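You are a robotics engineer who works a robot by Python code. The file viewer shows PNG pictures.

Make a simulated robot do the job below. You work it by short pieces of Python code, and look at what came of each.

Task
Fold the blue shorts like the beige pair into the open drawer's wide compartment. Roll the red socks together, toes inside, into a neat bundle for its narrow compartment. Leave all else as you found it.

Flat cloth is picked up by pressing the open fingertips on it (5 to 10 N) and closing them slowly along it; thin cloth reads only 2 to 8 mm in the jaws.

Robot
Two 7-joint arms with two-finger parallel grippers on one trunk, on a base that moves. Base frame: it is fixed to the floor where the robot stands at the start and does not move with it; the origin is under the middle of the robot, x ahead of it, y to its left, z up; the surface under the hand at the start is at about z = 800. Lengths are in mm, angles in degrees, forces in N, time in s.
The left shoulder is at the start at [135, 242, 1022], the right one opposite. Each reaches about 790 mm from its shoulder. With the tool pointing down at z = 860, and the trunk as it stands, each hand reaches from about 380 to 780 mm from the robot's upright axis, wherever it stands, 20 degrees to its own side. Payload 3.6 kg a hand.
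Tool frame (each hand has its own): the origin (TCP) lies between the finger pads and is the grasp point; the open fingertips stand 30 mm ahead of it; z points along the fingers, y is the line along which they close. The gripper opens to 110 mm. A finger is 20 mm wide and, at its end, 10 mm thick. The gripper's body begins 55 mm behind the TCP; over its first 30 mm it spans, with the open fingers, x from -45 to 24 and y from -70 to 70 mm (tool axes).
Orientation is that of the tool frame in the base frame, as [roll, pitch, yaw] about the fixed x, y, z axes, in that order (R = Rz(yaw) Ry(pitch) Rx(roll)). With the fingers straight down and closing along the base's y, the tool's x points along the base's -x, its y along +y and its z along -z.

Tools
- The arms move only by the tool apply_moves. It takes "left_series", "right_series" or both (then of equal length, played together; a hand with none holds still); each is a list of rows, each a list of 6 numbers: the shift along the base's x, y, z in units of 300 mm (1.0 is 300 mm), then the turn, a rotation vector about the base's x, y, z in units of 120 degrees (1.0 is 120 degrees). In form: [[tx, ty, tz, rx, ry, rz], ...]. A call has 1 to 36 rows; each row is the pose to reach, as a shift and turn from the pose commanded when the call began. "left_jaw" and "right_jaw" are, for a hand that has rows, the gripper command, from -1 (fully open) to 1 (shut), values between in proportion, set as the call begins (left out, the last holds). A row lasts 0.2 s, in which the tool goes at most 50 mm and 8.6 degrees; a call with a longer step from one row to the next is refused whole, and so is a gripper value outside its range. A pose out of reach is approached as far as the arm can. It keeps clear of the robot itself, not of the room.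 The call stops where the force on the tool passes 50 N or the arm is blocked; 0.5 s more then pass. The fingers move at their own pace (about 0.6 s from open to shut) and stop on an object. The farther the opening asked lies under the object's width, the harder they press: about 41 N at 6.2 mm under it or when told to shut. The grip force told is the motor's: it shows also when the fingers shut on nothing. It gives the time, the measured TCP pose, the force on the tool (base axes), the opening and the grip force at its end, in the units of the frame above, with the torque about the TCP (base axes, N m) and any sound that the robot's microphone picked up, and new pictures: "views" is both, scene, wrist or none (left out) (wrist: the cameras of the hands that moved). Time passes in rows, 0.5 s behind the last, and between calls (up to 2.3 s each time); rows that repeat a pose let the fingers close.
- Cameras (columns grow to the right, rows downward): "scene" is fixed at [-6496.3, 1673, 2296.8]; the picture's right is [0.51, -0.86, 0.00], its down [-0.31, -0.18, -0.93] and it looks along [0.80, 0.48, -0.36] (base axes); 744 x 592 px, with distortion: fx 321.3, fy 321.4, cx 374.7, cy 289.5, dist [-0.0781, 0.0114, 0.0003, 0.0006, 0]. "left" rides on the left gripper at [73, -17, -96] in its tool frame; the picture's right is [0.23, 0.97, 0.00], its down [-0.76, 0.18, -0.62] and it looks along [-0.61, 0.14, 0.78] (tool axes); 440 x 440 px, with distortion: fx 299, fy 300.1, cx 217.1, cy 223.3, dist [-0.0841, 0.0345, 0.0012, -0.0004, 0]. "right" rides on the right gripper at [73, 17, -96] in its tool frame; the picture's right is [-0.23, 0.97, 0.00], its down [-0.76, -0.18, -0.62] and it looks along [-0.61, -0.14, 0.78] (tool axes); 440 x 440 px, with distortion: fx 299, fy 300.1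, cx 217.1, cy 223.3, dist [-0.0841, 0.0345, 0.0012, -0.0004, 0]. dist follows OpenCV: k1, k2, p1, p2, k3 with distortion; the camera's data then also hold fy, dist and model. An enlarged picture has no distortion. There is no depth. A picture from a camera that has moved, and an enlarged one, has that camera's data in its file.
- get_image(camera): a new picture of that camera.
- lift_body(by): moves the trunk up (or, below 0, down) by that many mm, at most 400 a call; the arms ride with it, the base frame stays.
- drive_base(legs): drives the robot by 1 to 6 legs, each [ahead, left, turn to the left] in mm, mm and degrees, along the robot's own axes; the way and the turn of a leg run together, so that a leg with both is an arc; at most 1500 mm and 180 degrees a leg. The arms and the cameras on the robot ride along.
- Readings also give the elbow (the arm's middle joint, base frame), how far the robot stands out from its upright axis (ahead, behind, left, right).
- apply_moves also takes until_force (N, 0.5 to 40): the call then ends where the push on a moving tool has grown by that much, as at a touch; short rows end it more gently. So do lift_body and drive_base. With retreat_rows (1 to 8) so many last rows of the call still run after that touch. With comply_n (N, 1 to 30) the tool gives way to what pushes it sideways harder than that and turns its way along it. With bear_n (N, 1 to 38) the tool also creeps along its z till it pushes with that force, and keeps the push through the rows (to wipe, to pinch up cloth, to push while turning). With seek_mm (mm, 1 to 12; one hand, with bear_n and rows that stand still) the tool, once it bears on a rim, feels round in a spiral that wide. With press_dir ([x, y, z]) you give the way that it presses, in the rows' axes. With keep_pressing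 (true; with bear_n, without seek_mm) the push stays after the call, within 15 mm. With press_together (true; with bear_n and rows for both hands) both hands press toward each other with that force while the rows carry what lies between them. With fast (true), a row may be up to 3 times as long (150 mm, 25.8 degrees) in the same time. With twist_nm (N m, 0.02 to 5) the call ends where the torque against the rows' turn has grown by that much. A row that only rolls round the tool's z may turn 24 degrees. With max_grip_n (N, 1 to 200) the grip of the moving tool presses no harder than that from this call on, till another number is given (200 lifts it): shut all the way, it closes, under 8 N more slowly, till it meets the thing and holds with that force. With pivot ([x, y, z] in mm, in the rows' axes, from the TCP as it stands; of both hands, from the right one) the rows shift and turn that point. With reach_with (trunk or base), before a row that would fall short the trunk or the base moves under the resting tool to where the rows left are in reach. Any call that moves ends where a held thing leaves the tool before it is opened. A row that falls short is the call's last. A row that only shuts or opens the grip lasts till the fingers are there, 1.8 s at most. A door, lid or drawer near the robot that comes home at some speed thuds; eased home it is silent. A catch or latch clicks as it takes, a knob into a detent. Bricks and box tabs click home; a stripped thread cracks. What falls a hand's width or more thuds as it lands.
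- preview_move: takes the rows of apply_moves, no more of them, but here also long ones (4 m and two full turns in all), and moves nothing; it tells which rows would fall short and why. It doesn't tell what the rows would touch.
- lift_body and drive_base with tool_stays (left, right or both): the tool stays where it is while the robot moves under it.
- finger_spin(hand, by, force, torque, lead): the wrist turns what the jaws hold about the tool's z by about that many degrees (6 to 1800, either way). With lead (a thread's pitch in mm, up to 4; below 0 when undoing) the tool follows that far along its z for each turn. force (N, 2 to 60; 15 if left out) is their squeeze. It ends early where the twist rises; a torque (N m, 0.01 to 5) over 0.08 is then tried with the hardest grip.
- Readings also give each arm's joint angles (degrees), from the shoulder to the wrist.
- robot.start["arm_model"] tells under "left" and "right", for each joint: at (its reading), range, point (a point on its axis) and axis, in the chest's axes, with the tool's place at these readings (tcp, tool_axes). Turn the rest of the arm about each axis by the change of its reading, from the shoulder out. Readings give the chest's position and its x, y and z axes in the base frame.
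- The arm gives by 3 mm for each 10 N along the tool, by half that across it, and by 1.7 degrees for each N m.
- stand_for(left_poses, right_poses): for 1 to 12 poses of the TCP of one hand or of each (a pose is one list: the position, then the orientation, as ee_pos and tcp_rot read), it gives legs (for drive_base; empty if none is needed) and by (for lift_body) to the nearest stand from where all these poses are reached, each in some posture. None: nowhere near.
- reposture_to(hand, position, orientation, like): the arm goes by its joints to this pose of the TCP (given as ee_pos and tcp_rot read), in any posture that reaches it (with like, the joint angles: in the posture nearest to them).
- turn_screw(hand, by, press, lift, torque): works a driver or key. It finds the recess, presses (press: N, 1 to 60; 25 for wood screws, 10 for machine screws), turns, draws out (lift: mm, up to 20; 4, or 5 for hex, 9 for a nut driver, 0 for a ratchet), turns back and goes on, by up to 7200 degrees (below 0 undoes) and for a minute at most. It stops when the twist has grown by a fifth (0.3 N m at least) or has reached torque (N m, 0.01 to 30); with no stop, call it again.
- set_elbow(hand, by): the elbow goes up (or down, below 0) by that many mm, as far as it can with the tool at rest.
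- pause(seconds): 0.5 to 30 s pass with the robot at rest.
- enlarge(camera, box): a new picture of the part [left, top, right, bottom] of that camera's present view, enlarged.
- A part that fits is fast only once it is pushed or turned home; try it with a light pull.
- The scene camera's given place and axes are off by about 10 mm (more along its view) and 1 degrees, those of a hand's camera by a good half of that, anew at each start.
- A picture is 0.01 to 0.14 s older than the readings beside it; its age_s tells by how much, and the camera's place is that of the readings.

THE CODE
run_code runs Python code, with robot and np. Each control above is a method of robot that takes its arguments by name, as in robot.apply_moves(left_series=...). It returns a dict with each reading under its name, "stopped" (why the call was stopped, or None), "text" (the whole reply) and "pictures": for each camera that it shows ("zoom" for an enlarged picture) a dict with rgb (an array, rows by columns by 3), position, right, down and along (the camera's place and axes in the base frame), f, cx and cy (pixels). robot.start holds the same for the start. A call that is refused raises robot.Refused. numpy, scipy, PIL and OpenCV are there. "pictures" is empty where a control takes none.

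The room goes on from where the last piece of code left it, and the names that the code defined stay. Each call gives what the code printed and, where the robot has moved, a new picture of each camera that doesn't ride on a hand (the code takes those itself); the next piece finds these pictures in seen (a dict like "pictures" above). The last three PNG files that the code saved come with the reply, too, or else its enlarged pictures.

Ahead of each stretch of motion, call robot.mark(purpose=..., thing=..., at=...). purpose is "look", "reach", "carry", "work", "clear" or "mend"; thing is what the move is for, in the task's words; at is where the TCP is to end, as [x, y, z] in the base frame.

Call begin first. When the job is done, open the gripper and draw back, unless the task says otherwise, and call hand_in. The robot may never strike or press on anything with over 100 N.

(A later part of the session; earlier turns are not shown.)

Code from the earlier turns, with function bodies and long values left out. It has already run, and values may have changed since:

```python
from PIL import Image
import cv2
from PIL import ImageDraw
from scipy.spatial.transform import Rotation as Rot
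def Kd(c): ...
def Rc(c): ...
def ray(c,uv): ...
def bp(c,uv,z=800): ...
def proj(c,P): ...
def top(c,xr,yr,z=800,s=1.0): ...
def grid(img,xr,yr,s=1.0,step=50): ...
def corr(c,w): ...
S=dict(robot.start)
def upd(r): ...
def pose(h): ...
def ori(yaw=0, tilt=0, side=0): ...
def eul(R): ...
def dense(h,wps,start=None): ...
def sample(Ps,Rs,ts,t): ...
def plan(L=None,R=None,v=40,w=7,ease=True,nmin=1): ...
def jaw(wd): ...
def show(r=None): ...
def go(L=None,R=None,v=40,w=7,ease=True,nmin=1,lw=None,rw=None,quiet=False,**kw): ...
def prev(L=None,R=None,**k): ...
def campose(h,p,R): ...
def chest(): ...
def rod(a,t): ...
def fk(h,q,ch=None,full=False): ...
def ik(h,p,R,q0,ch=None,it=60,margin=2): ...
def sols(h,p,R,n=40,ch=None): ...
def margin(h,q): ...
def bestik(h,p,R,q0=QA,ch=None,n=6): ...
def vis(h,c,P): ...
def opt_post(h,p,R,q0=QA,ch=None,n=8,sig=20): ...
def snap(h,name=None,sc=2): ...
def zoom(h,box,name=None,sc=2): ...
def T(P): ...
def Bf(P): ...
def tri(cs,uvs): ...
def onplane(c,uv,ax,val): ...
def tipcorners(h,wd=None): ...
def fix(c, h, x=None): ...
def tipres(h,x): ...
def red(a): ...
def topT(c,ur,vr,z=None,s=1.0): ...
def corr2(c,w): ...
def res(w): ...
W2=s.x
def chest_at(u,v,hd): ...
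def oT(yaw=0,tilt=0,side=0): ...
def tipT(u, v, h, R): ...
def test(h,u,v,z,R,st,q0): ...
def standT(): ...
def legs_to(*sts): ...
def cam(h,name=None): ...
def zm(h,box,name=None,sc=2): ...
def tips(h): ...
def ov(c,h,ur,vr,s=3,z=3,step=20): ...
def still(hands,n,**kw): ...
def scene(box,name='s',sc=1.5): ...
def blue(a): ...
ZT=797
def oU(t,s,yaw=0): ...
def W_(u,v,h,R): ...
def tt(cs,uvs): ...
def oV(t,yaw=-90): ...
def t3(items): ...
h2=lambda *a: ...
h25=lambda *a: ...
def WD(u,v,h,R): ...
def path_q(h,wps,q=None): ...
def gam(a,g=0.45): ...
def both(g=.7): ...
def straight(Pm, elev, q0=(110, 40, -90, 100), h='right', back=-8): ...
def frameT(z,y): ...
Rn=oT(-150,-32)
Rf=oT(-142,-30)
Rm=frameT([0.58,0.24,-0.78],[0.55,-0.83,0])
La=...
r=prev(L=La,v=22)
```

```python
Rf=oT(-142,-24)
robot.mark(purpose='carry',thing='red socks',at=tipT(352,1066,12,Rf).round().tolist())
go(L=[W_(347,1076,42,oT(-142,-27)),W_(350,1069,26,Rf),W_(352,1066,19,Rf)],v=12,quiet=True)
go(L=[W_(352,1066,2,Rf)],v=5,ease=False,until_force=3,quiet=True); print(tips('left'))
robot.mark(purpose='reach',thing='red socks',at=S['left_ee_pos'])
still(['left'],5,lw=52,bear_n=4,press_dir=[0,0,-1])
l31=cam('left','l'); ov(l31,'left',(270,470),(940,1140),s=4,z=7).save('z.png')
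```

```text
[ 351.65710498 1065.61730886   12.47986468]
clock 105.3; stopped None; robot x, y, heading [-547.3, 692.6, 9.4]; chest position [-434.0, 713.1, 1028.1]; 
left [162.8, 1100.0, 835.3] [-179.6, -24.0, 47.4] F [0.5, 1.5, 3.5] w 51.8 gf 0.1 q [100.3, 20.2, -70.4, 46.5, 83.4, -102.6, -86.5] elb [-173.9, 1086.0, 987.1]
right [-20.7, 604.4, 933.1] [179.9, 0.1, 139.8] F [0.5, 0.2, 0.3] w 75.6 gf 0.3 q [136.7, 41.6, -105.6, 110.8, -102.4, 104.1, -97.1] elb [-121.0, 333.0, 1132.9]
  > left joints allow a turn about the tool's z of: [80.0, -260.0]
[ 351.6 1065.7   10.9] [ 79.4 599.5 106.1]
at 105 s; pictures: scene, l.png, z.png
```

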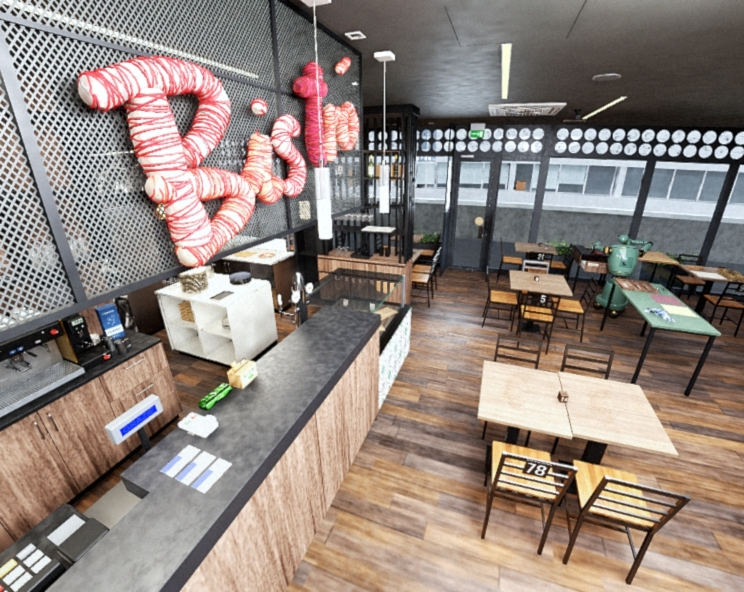

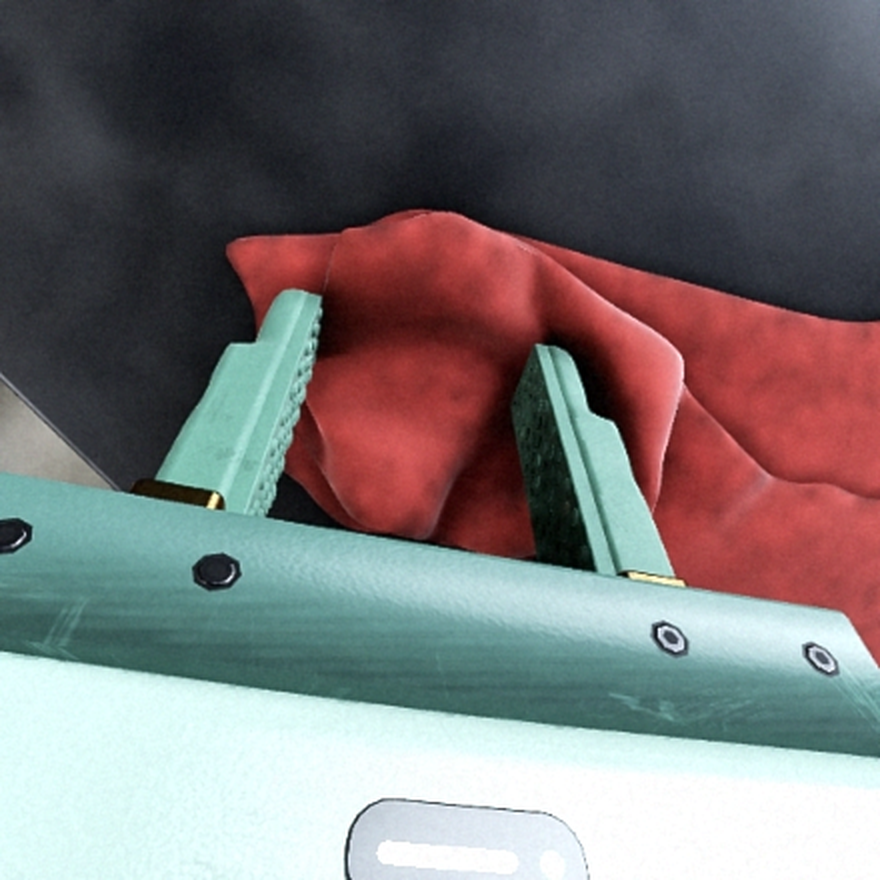

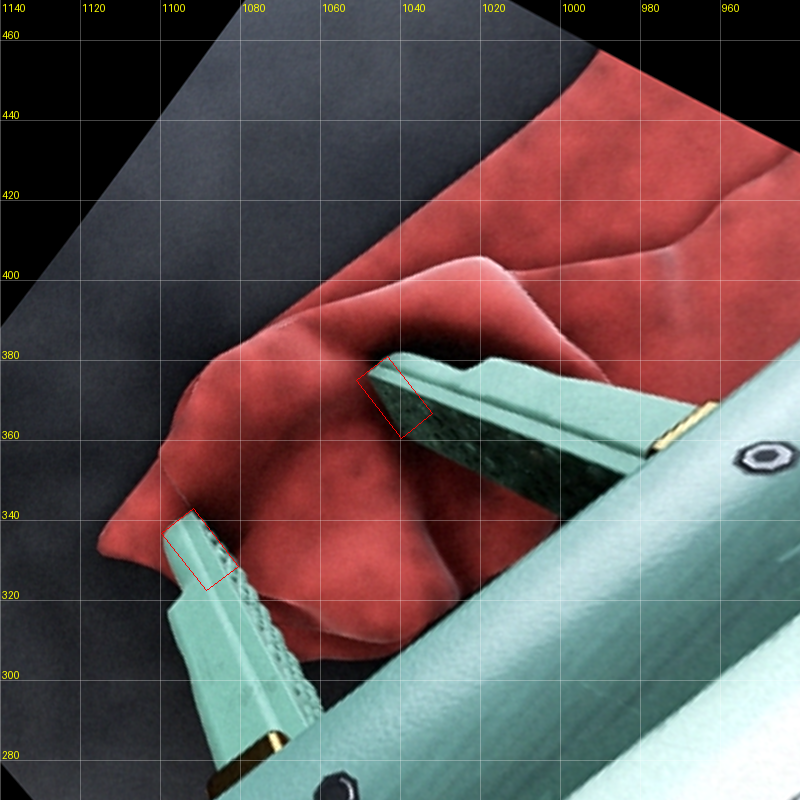

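```python
robot.mark(purpose='work',thing='red socks',at=S['left_ee_pos'])
still(['left'],2,bear_n=8,press_dir=[0,0,-1])
still(['left'],6,lw=0,bear_n=8,press_dir=[0,0,-1],max_grip_n=30)
l32=cam('left','l'); zm('left',[130,70,330,270],'z',2)
```

```text
clock 106.0; stopped None; robot x, y, heading [-547.3, 692.6, 9.4]; chest position [-434.4, 713.0, 1028.3]; 
left [162.7, 1100.0, 834.9] [-179.7, -24.1, 47.5] F [0.4, 2.0, 6.8] w 51.8 gf 0.1 q [100.2, 20.3, -70.4, 46.6, 83.1, -102.4, -86.5] elb [-174.0, 1086.0, 986.0]
right [-21.0, 604.3, 933.3] [179.9, 0.1, 139.8] F [0.4, 0.4, 0.0] w 75.6 gf 0.0 q [136.7, 41.6, -105.6, 110.8, -102.4, 104.1, -97.1] elb [-121.0, 333.0, 1132.9]
  > left joints allow a turn about the tool's z of: [80.0, -260.0]
[ 351.6 1065.7   10.5] [ 79.1 599.5 106.3]
clock 109.0; stopped None; robot x, y, heading [-547.3, 692.6, 9.4]; chest position [-434.3, 712.8, 1028.2]; 
left [163.1, 1099.2, 834.5] [-179.9, -24.3, 47.2] F [2.1, 1.0, 8.4] w 5.8 gf 24.8 q [100.0, 20.5, -70.2, 47.2, 82.9, -102.3, -86.5] elb [-175.1, 1087.0, 985.0]
right [-21.0, 604.1, 933.4] [179.9, 0.1, 139.8] F [0.2, 0.4, -0.1] w 75.6 gf 0.1 q [136.8, 41.6, -105.6, 110.8, -102.4, 104.1, -97.1] elb [-121.0, 333.0, 1132.9]
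  > left joints allow a turn about the tool's z of: [80.0, -260.0]
[ 352.  1064.8   10.2] [ 79.1 599.3 106.4]
at 109 s; pictures: scene, l.png, z.png
```

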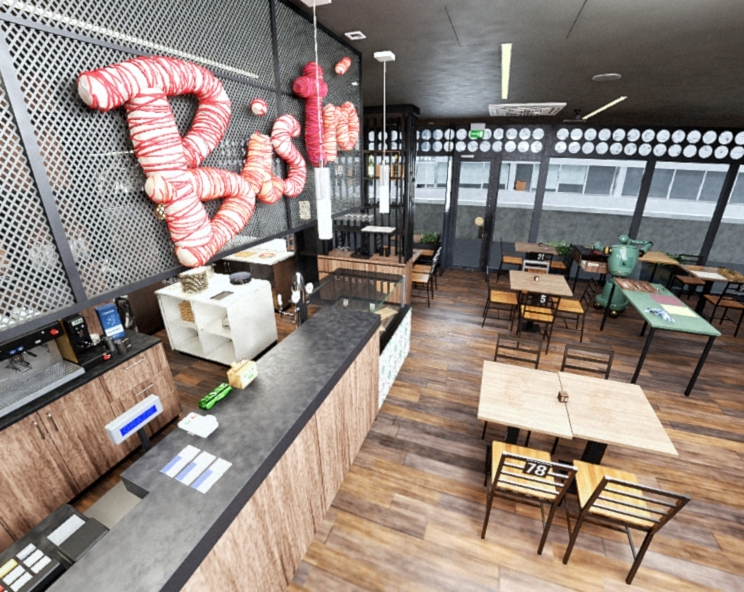

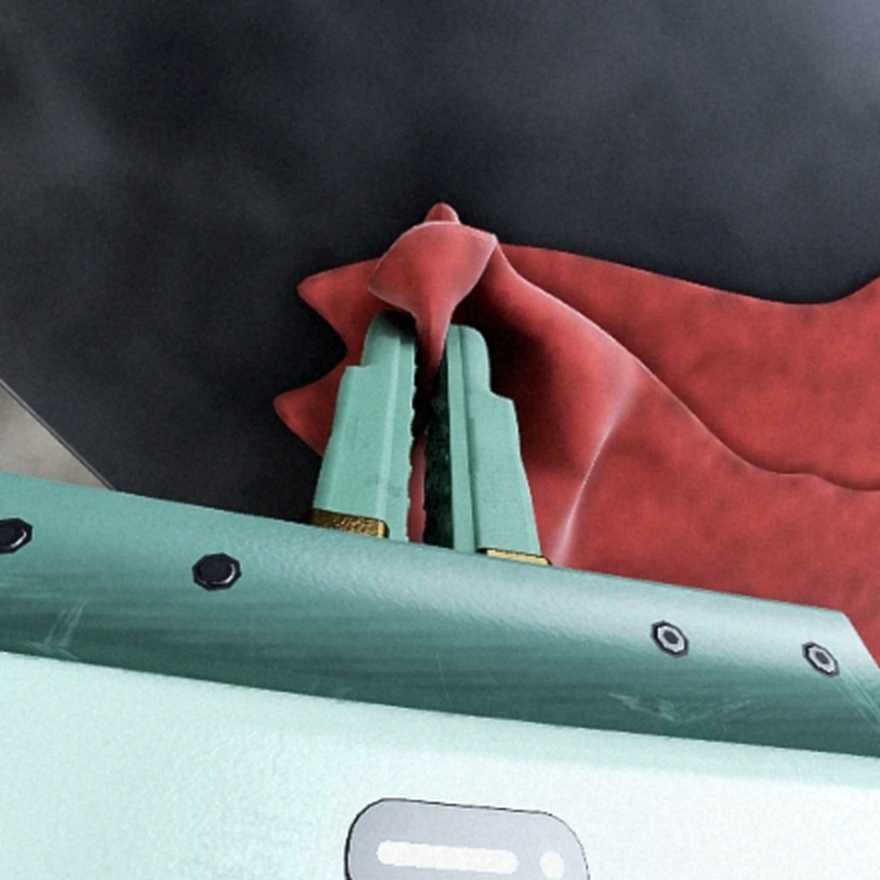

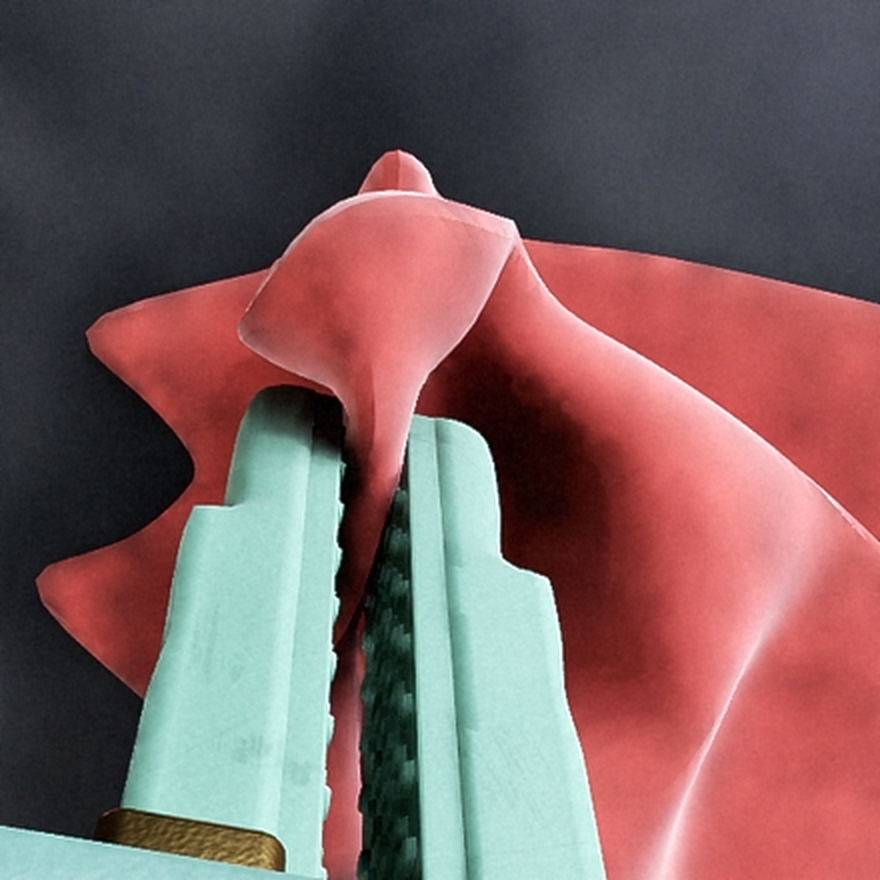

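```python
for Pm in ([95,862,1090],[95,862,1070]):
  for el in (-12,0,15,30):
    x,c=straight(Bf(Pm),el); p,R,pt,ax=fk('right',np.r_[x,0,0,0],full=True); z=T(R[:,2])
    ss=np.arange(-328,-180); xs=[fk('right',np.r_[x,s/2,0,s/2])[1][2,0] for s in ss]
    print(Pm,el,x.round(),round(c,2),'az',round(np.degrees(np.arctan2(z[1],z[0]))),'elb',T(pt[3]).round(),'x-down at',ss[np.argmin(xs)])
AZ=80
def Aori(lean,fw,az=None):
    az=AZ if az is None else az
    ax=Bf([np.cos(np.radians(az)),np.sin(np.radians(az)),0])
    return Rot.from_rotvec(-np.radians(fw)*ax)*oT(az-180,-lean)
RA=Aori(12,28); print(T(RA.as_matrix().T).round(2))
La=[W_(362,1050,80,oT(-140,-24)),W_(335,1015,185,Aori(18,18,50)),W_(220,935,280,Aori(14,28,68)),W_(85,868,312,RA)]
path_q('left',La)
r=prev(L=La,v=25)
```

```text
[95, 862, 1090] -12 [ 144.   29. -110.  113.] 0.0 az 75 elb [ -51.  406. 1178.] x-down at -242
[95, 862, 1090] 0 [122.  33. -93. 113.] 0.0 az 80 elb [ -20.  389. 1084.] x-down at -258
[95, 862, 1090] 15 [ 96.  30. -72. 113.] 0.0 az 80 elb [-12. 403. 967.] x-down at -276
[95, 862, 1090] 30 [ 73.  19. -55. 113.] 0.0 az 76 elb [-36. 454. 858.] x-down at -297
[95, 862, 1070] -12 [ 140.   30. -109.  113.] 0.0 az 77 elb [ -42.  403. 1159.] x-down at -246
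[95, 862, 1070] 0 [118.  33. -92. 113.] 0.0 az 80 elb [ -17.  388. 1066.] x-down at -262
[95, 862, 1070] 15 [ 92.  30. -71. 113.] 0.0 az 80 elb [-16. 404. 949.] x-down at -280
[95, 862, 1070] 30 [ 69.  18. -54. 113.] 0.0 az 74 elb [-48. 457. 840.] x-down at -301
[[ 0.07  0.98  0.18]
 [ 0.87 -0.15  0.47]
 [ 0.49  0.13 -0.86]]
left 0.2 [ 108.   13.  -68.   35.   86. -108.  -88.] elb [  17. 1063. 1029.] wr [ 293.  993. 1078.]
left 0.0 [ 113.   22.  -61.   56.  100. -118.  -61.] elb [   3. 1112. 1057.] wr [ 242. 1005. 1181.]
left 0.0 [ 128.   28.  -71.   86.  125. -132.   -6.] elb [ -24. 1139. 1124.] wr [ 107.  923. 1266.]
left 0.0 [ 151.   24.  -85.  102.  149. -131.   28.] elb [ -73. 1115. 1223.] wr [ -22.  840. 1299.]
21 rows: every row is in reach
at 109 s; pictures: scene
```

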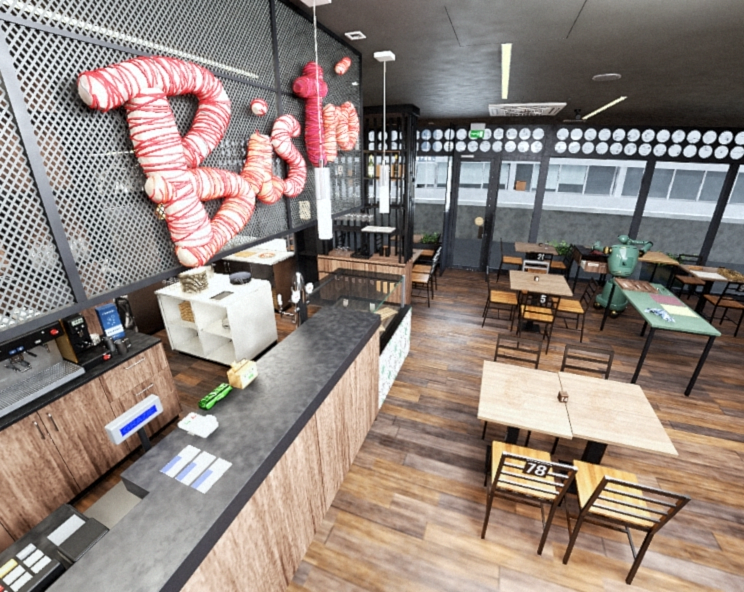

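```python
robot.mark(purpose='carry',thing='red socks',at=La[-1][0].round().tolist())
go(L=La,v=24); print(tips('left'))
l33=cam('left','l'); r33=cam('right'); s33=scene([584,216,640,266])
```

```text
clock 113.8; stopped None; robot x, y, heading [-547.3, 692.6, 9.4]; chest position [-434.0, 713.2, 1029.1]; 
left [-74.1, 864.9, 1131.0] [151.6, -10.2, 95.0] F [-0.2, 0.7, -0.5] w 5.5 gf 24.1 q [151.3, 24.1, -86.4, 102.5, 148.6, -128.7, 26.5] elb [-258.9, 1091.0, 1223.9]
right [-20.6, 604.5, 933.0] [180.0, 0.1, 139.8] F [0.2, 0.3, 0.1] w 75.6 gf 0.2 q [136.6, 41.5, -105.7, 110.8, -102.4, 104.0, -97.1] elb [-121.0, 333.0, 1132.9]
  > left joints allow a turn about the tool's z of: [220.0, -160.0]
[ 84.25730449 868.80769735 308.02761214]
at 115 s; pictures: scene, l.png, s.png
```

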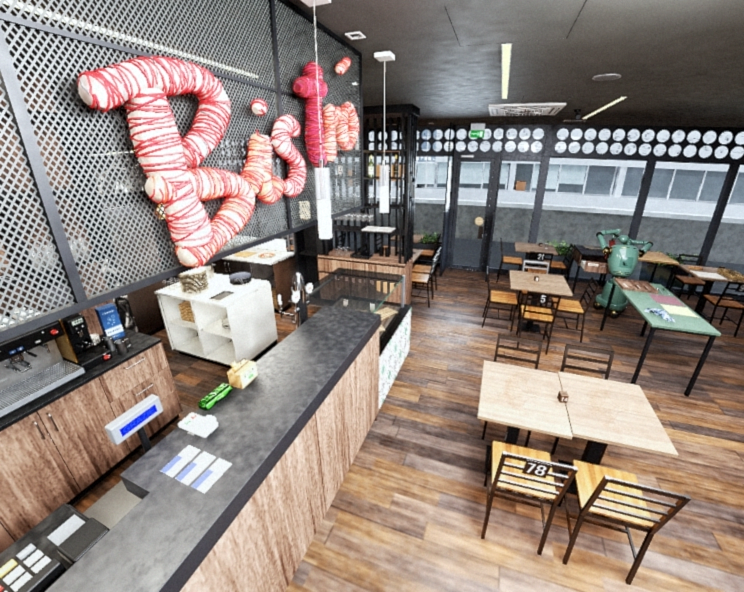

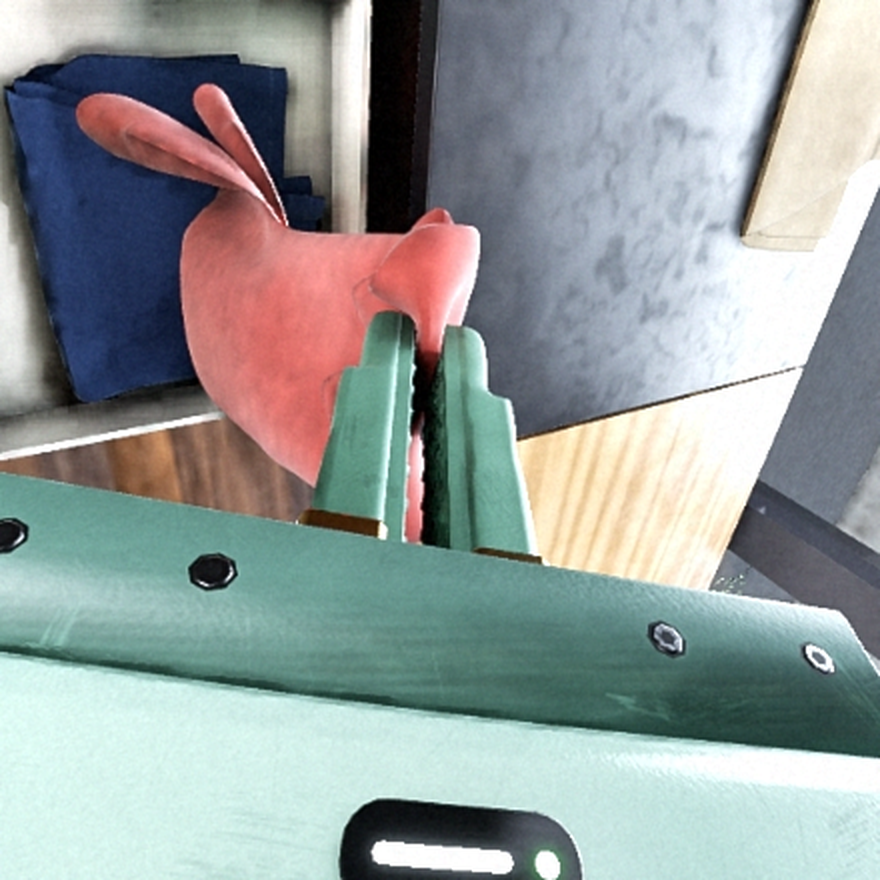

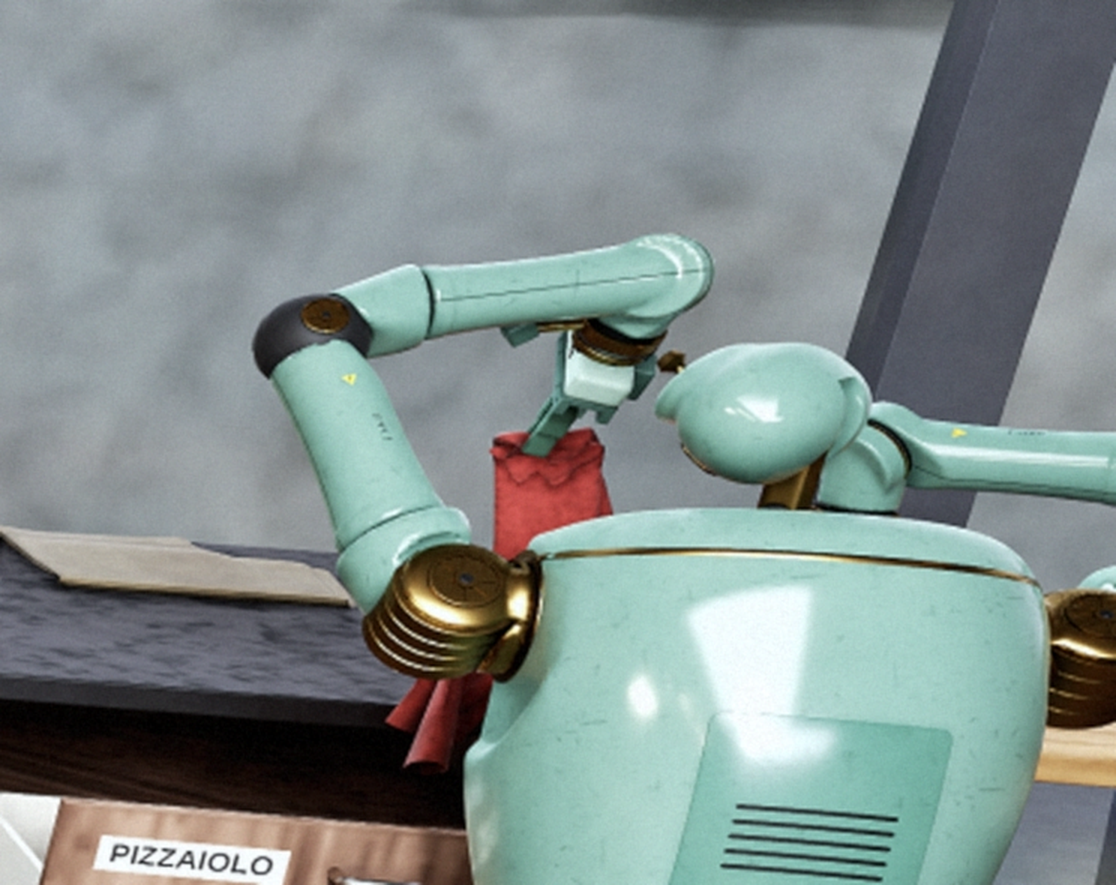

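```python
def side(c,u0,vr,zr,s=2):
    zs=np.arange(zr[1],zr[0],-1/s); vs=np.arange(vr[1],vr[0],-1/s)
    Zz,V=np.meshgrid(zs,vs,indexing='ij')
    uv=proj(c,Bf(np.c_[np.full(V.size,u0),V.ravel(),Zz.ravel()])).astype(np.float32)
    return cv2.remap(c['rgb'],uv[:,0].reshape(V.shape),uv[:,1].reshape(V.shape),cv2.INTER_CUBIC)
c=corr2(robot.enlarge(camera='scene',box=[596,228,630,266])['pictures']['zoom'],W2)
grid(side(c,84,(700,1100),(700,1250),2),(700,1250),(700,1100),2,50).save('z.png')
zm('left',[20,20,270,270],'z2',2.2)
```

```text
at 117 s; pictures: z.png, z2.png
```

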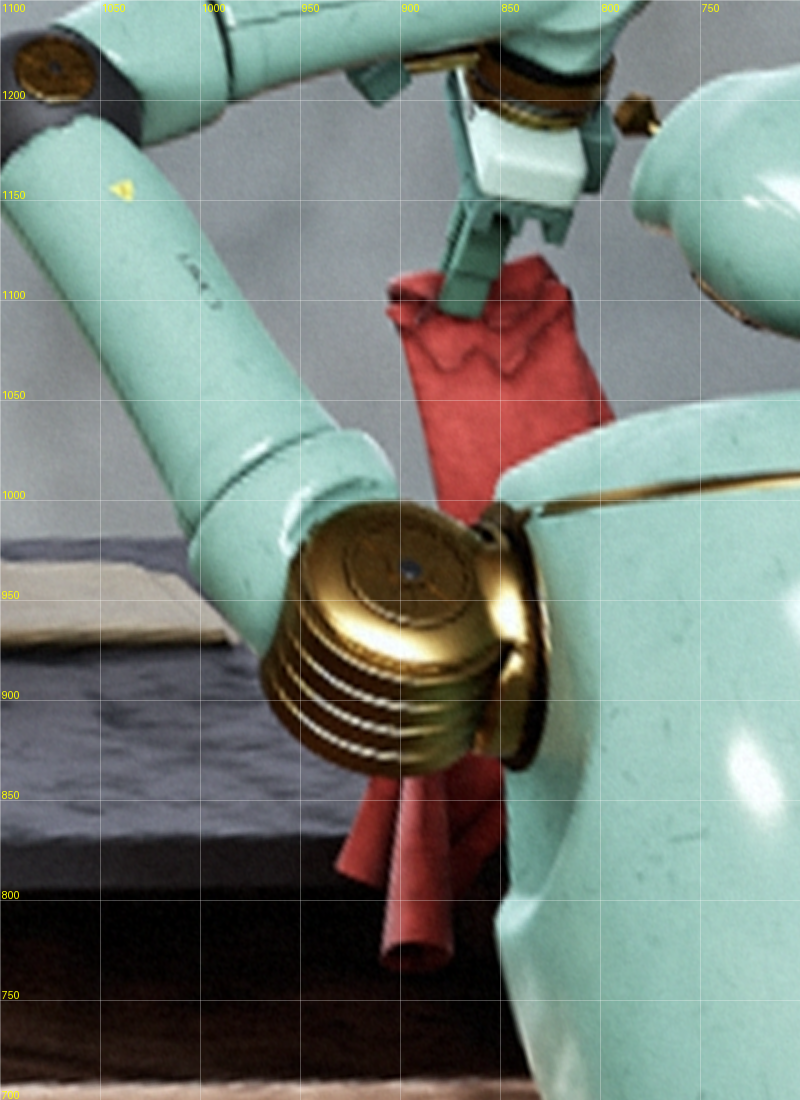

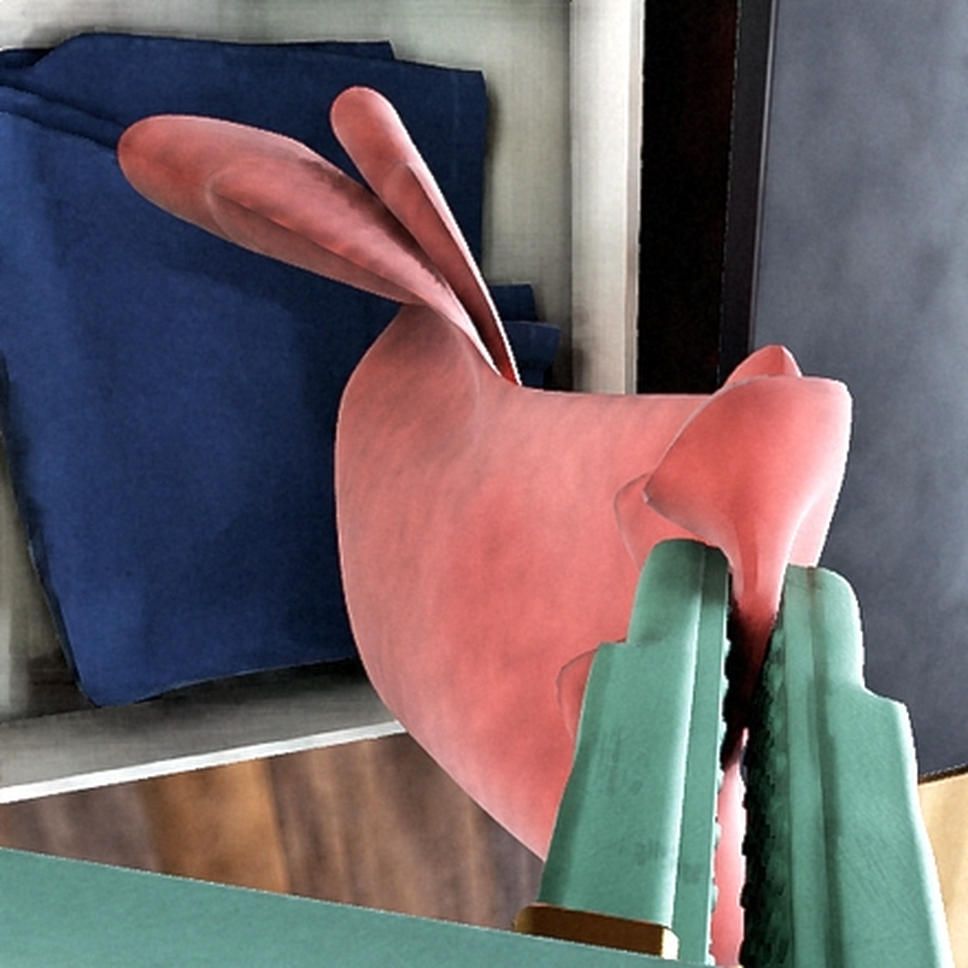

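```python
def sq(tipP,el,q0=(130,35,-100,113)):
    x,c=straight(Bf(tipP),el,q0=q0,back=-30); return x
def sdown(x):
    ss=np.arange(-328,-180); return ss[np.argmin([fk('right',np.r_[x,s/2,0,s/2])[1][2,0] for s in ss])]
def qpose(q,h='right'):
    p,R=fk(h,q); return p,Rot.from_matrix(R)
tipG=np.array([92,866,1078.]); EL0=-8
xg=sq(tipG,EL0); sg=sdown(xg); qg=np.r_[xg,sg/2,0,sg/2]; pg,Rg=qpose(qg); zg=T(Rg.apply([0,0,1])); print(qg.round(),zg.round(2))
xp=sq(tipG-115*zg,EL0); sp=sdown(xp); qp=np.r_[xp,sp/2,0,sp/2]; pp,Rp=qpose(qp); print(qp.round(),T(Rp.apply([0,0,1])).round(2))
q0=np.array(S['right_joint angles'])
for t in np.linspace(0,1,7):
    p,R,pt,_=fk('right',q0+(qp-q0)*t,full=True); print(T(p+30*R[:,2]).round(),'cam',T(p+R@[80,17,-96]).round(),'wr',T(pt[5]).round(),'elb',T(pt[3]).round())
print('model error now',(fk('right',q0)[0]-S['right_ee_pos']).round(1), np.degrees((qpose(q0)[1]*pose('right')[1].inv()).as_rotvec()).round(2))
```

```text
[ 135.   35. -104.  116. -125.    0. -125.] [ 0.21  0.97 -0.14]
[ 153.   55. -118.  132. -122.    0. -122.] [ 0.35  0.92 -0.14]
[ 79. 599. 904.] cam [  40.  672. 1029.] wr [  79.  600. 1124.] elb [ -64.  348. 1134.]
[123. 617. 915.] cam [  35.  662. 1028.] wr [  65.  591. 1126.] elb [ -76.  338. 1139.]
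[154. 642. 942.] cam [  30.  653. 1027.] wr [  50.  582. 1127.] elb [ -88.  328. 1144.]
[165. 673. 979.] cam [  25.  645. 1026.] wr [  36.  574. 1127.] elb [-100.  319. 1148.]
[ 154.  705. 1021.] cam [  19.  639. 1026.] wr [  21.  566. 1127.] elb [-112.  310. 1151.]
[ 121.  734. 1061.] cam [  12.  635. 1028.] wr [   5.  558. 1126.] elb [-125.  301. 1152.]
[  67.  755. 1094.] cam [   2.  634. 1032.] wr [ -10.  551. 1124.] elb [-138.  293. 1153.]
model error now [-0.4 -0.1  0.6] [-0.01 -0.03  0.07]
at 117 s; pictures: none, as the robot has not moved
```

```python
robot.mark(purpose='reach',thing='red socks',at=pg.round().tolist())
r=upd(robot.reposture_to(hand='right',position=pp.round(1).tolist(),orientation=eul(Rp),like=qp.round(1).tolist())); show(r)
l34=cam('left','l'); r34=cam('right','r')
def rows_from_q(qs,h='right'):
    p0,R0=qpose(np.array(S[h+'_joint angles']),h); pm,Rm=pose(h); out=[]
    for q in qs:
        p,R=qpose(q,h); out.append(np.r_[(p-pm)/300,np.degrees((R*Rm.inv()).as_rotvec())/120].round(6).tolist())
    return out
```

```text
clock 119.5; stopped None; robot x, y, heading [-547.3, 692.6, 9.4]; chest position [-433.7, 713.1, 1028.6]; 
left [-73.1, 865.1, 1130.4] [151.7, -10.2, 95.4] F [0.3, 0.6, 0.0] w 5.5 gf 24.4 q [151.4, 24.0, -86.6, 102.3, 148.7, -128.8, 26.8] elb [-258.8, 1090.0, 1223.9]
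right [-63.4, 726.8, 1097.8] [176.3, 81.9, -105.0] F [-4.2, 3.9, 0.3] w 75.6 gf 0.0 q [153.8, 54.8, -118.6, 131.6, -123.2, -0.6, -121.2] elb [-185.0, 267.2, 1154.1]
at 120 s; pictures: scene, l.png, r.png
```

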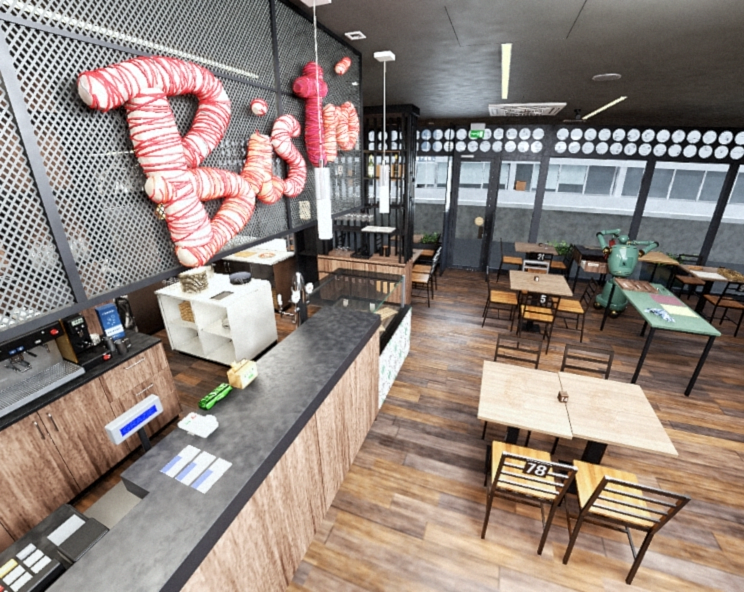

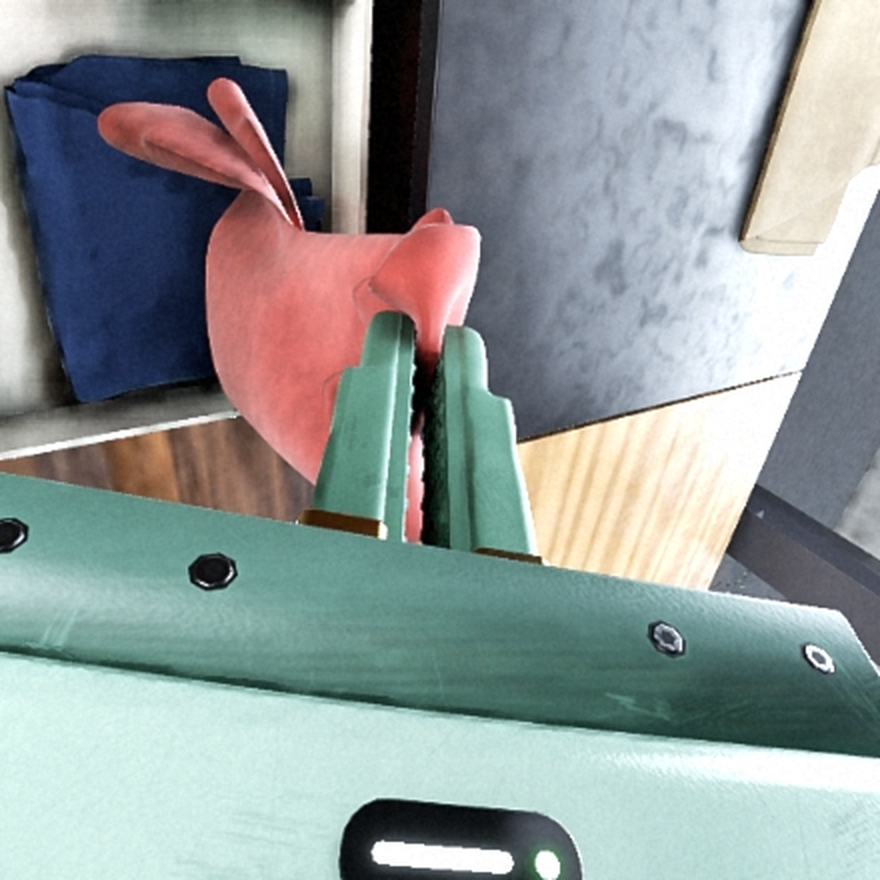

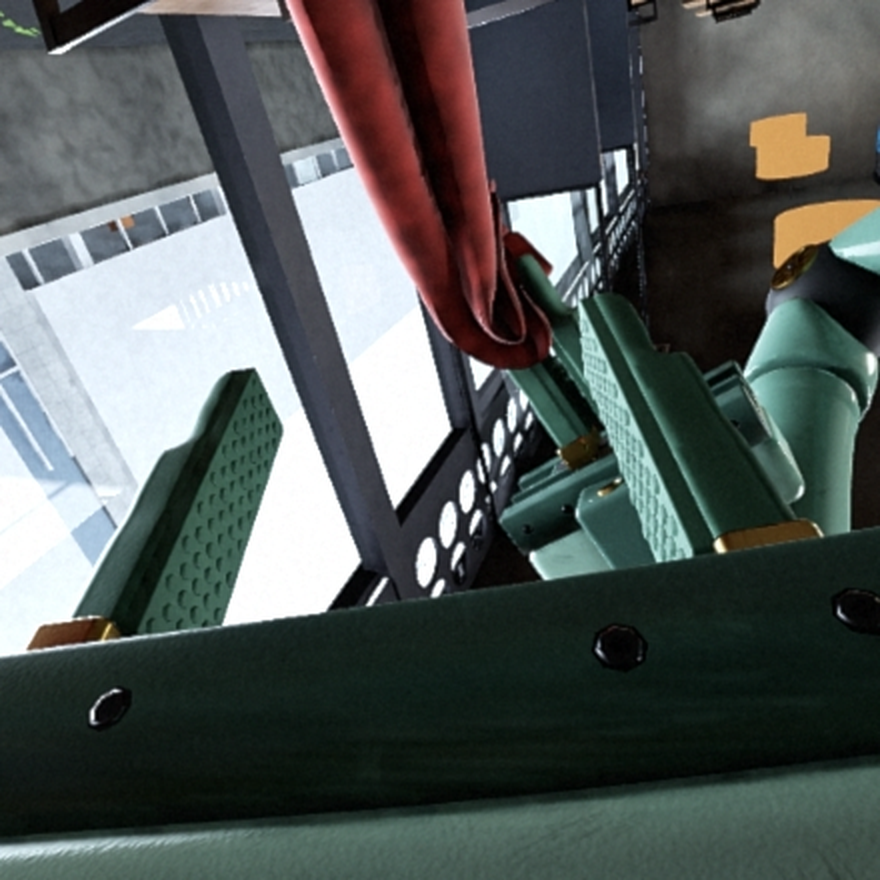

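```python
def draw(c,pts,name,sc=2,g=1):
    im=Image.fromarray(gam(c['rgb'],g)).resize((c['rgb'].shape[1]*sc,c['rgb'].shape[0]*sc),Image.LANCZOS); d=ImageDraw.Draw(im)
    for P,col in pts:
        uv=proj(c,P)*sc
        if len(uv)>1: d.line([tuple(x) for x in uv],fill=col,width=2)
        for u,v in uv: d.ellipse([u-3,v-3,u+3,v+3],outline=col)
    im.save(name+'.png')
pl,Rl=pose('left')
pts=[(pg+Rg.apply([[x,y,30],[x,y,-30]]),col) for x in(-10,10) for y,col in((-28,(0,255,0)),(28,(0,255,255)))]+[(pl+Rl.apply([[-10,-3,30],[10,-3,30],[10,3,30],[-10,3,30]]),(255,255,0))]
draw(r34,pts,'r'); draw(l34,pts,'l')
app=[]
for t in np.linspace(0,1,7)[1:]:
    x=sq(tipG-115*(1-t)*zg,EL0); s=sdown(x); app.append(np.r_[x,s/2,0,s/2])
tw=[np.r_[xg,s/2,0,s/2] for s in np.linspace(sg,320,29)[1:]]
print(robot.preview_move(right_series=rows_from_q(app+tw))['text'])
```

```text
right hand would fall short: row 15, 16, 17, 18, 19, 20, 33, 34 (row 15: joint 5, 7 at its end (1 is at the shoulder); short by 1.0 mm and 99.0 degrees; another posture of the arm reaches the last pose; with reach_with the robot looks for a place from which the rows are in reach)
at 120 s; pictures: scene, r.png, l.png
```

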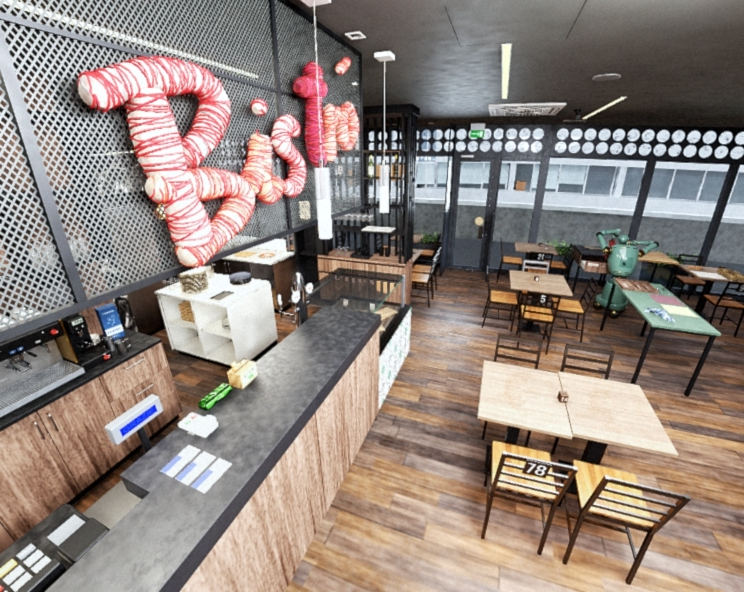

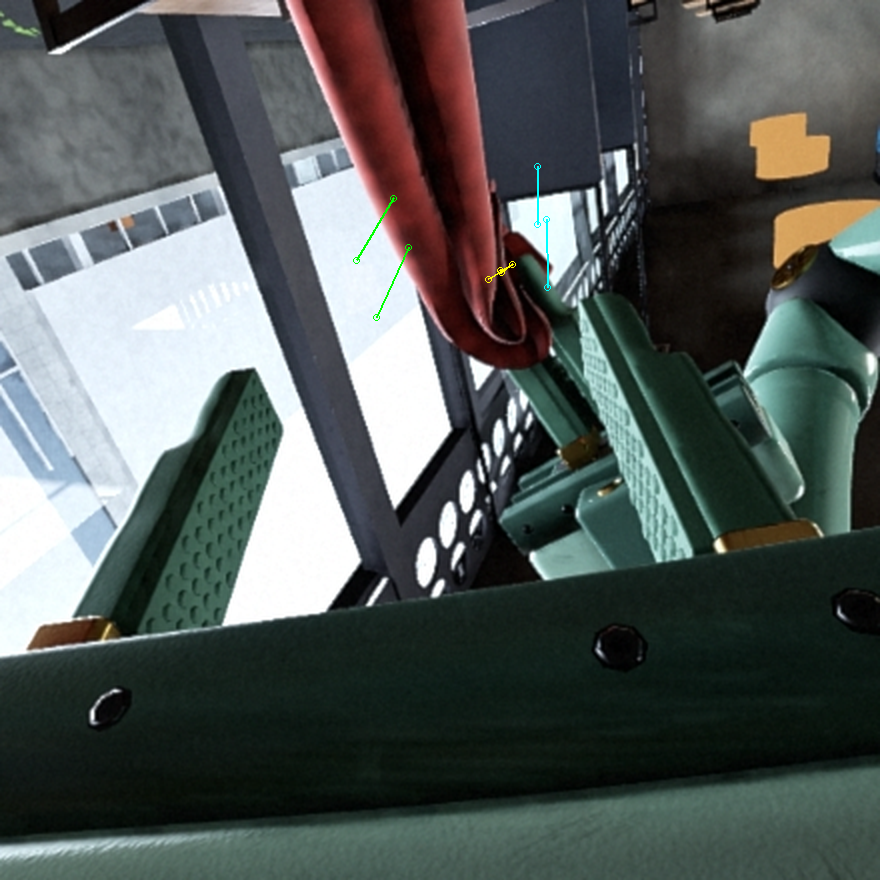

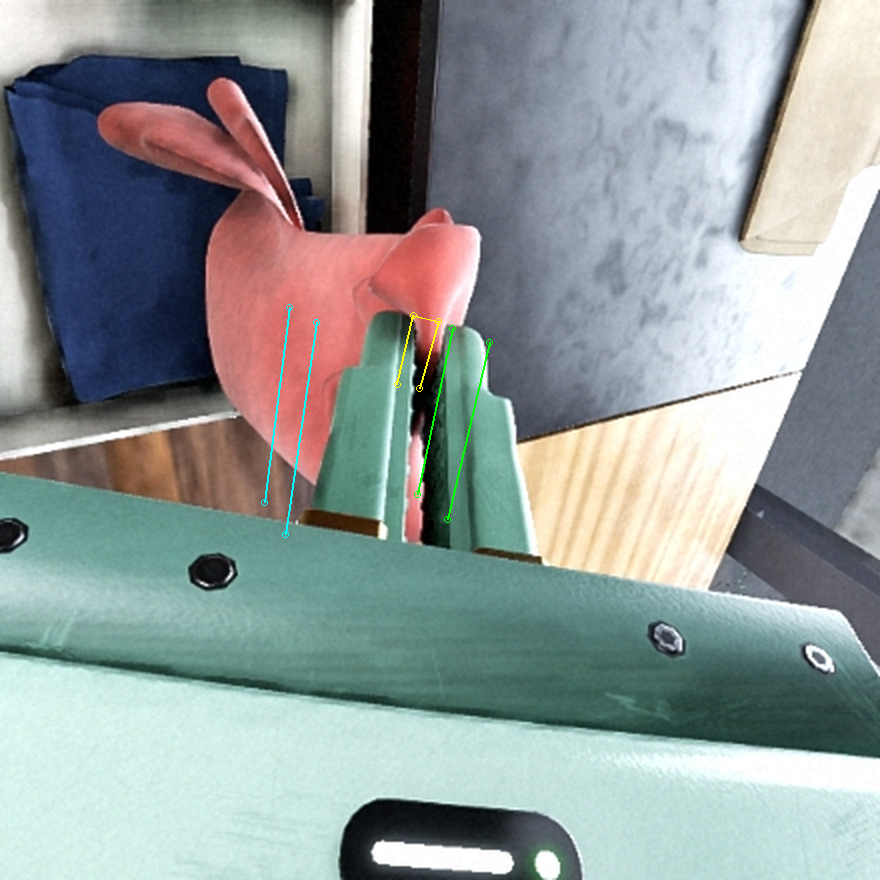

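```python
def rollrows(total,step=20,h='right'):
    p,R=pose(h); z=R.apply([0,0,1]); n=int(np.ceil(abs(total)/step))
    return [np.r_[0,0,0,z*a/120].round(6).tolist() for a in np.linspace(0,total,n+1)[1:]]
print(robot.preview_move(right_series=rollrows(580))['text'])
print(robot.preview_move(right_series=rows_from_q(app))['text'])
print(robot.preview_move(right_series=rows_from_q(app+tw[:7]))['text'])
```

```text
Traceback (most recent call last):
  File "code73", line 5, in <module>
    print(robot.preview_move(right_series=rollrows(580))['text'])
          ~~~~~~~~~~~~~~~~~~^^^^^^^^^^^^^^^^^^^^^^^^^^^^
Refused: 3.398494 is not a number from -3.33333 to 3.33333
at 120 s; pictures: none, as the robot has not moved
```

```python
print(robot.preview_move(right_series=rollrows(405))['text'])
print(robot.preview_move(right_series=rows_from_q(app))['text'])
print(robot.preview_move(right_series=rows_from_q(app+tw[:7]))['text'])
```

```text
every row is in reach
every row is in reach
every row is in reach
at 120 s; pictures: scene
```

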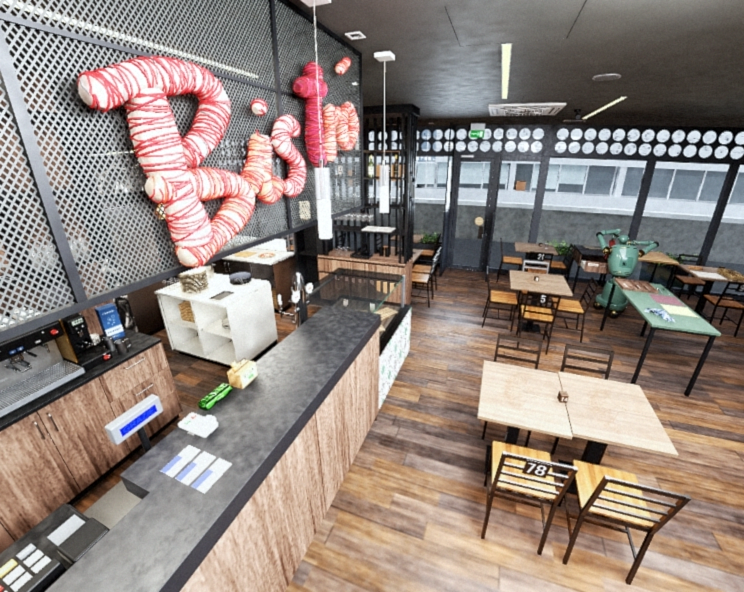

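```python
tipG=np.array([95,866,1078.]); tipP=tips('right')+[0,0,ZT]
app=[]
for t in np.linspace(0,1,8)[1:]:
    e=0.6*t+0.4*(3*t*t-2*t**3); x=sq(tipP+(tipG-tipP)*e,EL0); s=sdown(x); app.append(np.r_[x,s/2,0,s/2])
rows=rows_from_q(app); print(robot.preview_move(right_series=rows)['text'])
robot.mark(purpose='reach',thing='red socks',at=qpose(app[-1])[0].round().tolist())
r=upd(robot.apply_moves(right_series=rows,right_jaw=jaw(62))); show(r); print(tips('right')+[0,0,ZT])
l35=cam('left','l'); r35=cam('right','r')
c=corr2(robot.enlarge(camera='scene',box=[596,228,630,266])['pictures']['zoom'],W2)
grid(side(c,84,(700,1100),(700,1250),2),(700,1250),(700,1100),2,50).save('z.png')
```

```text
every row is in reach
clock 121.4; stopped None; robot x, y, heading [-547.3, 692.6, 9.4]; chest position [-433.6, 713.3, 1028.6]; 
left [-73.0, 865.2, 1130.4] [151.7, -10.2, 95.4] F [-0.1, 0.8, -0.4] w 5.5 gf 24.0 q [151.4, 24.0, -86.6, 102.3, 148.7, -128.8, 26.8] elb [-259.0, 1090.0, 1225.1]
right [-51.3, 840.0, 1082.1] [-177.1, 82.2, -90.6] F [-4.3, 4.1, 0.3] w 61.9 gf 0.0 q [134.9, 34.9, -103.5, 116.2, -126.3, 0.8, -124.5] elb [-105.0, 366.9, 1136.0]
  > right joints allow a turn about the tool's z of: [360.0, -80.0]
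[  94.7434559   865.90503595 1078.03374692]
at 121 s; pictures: scene, l.png, r.png, z.png
```

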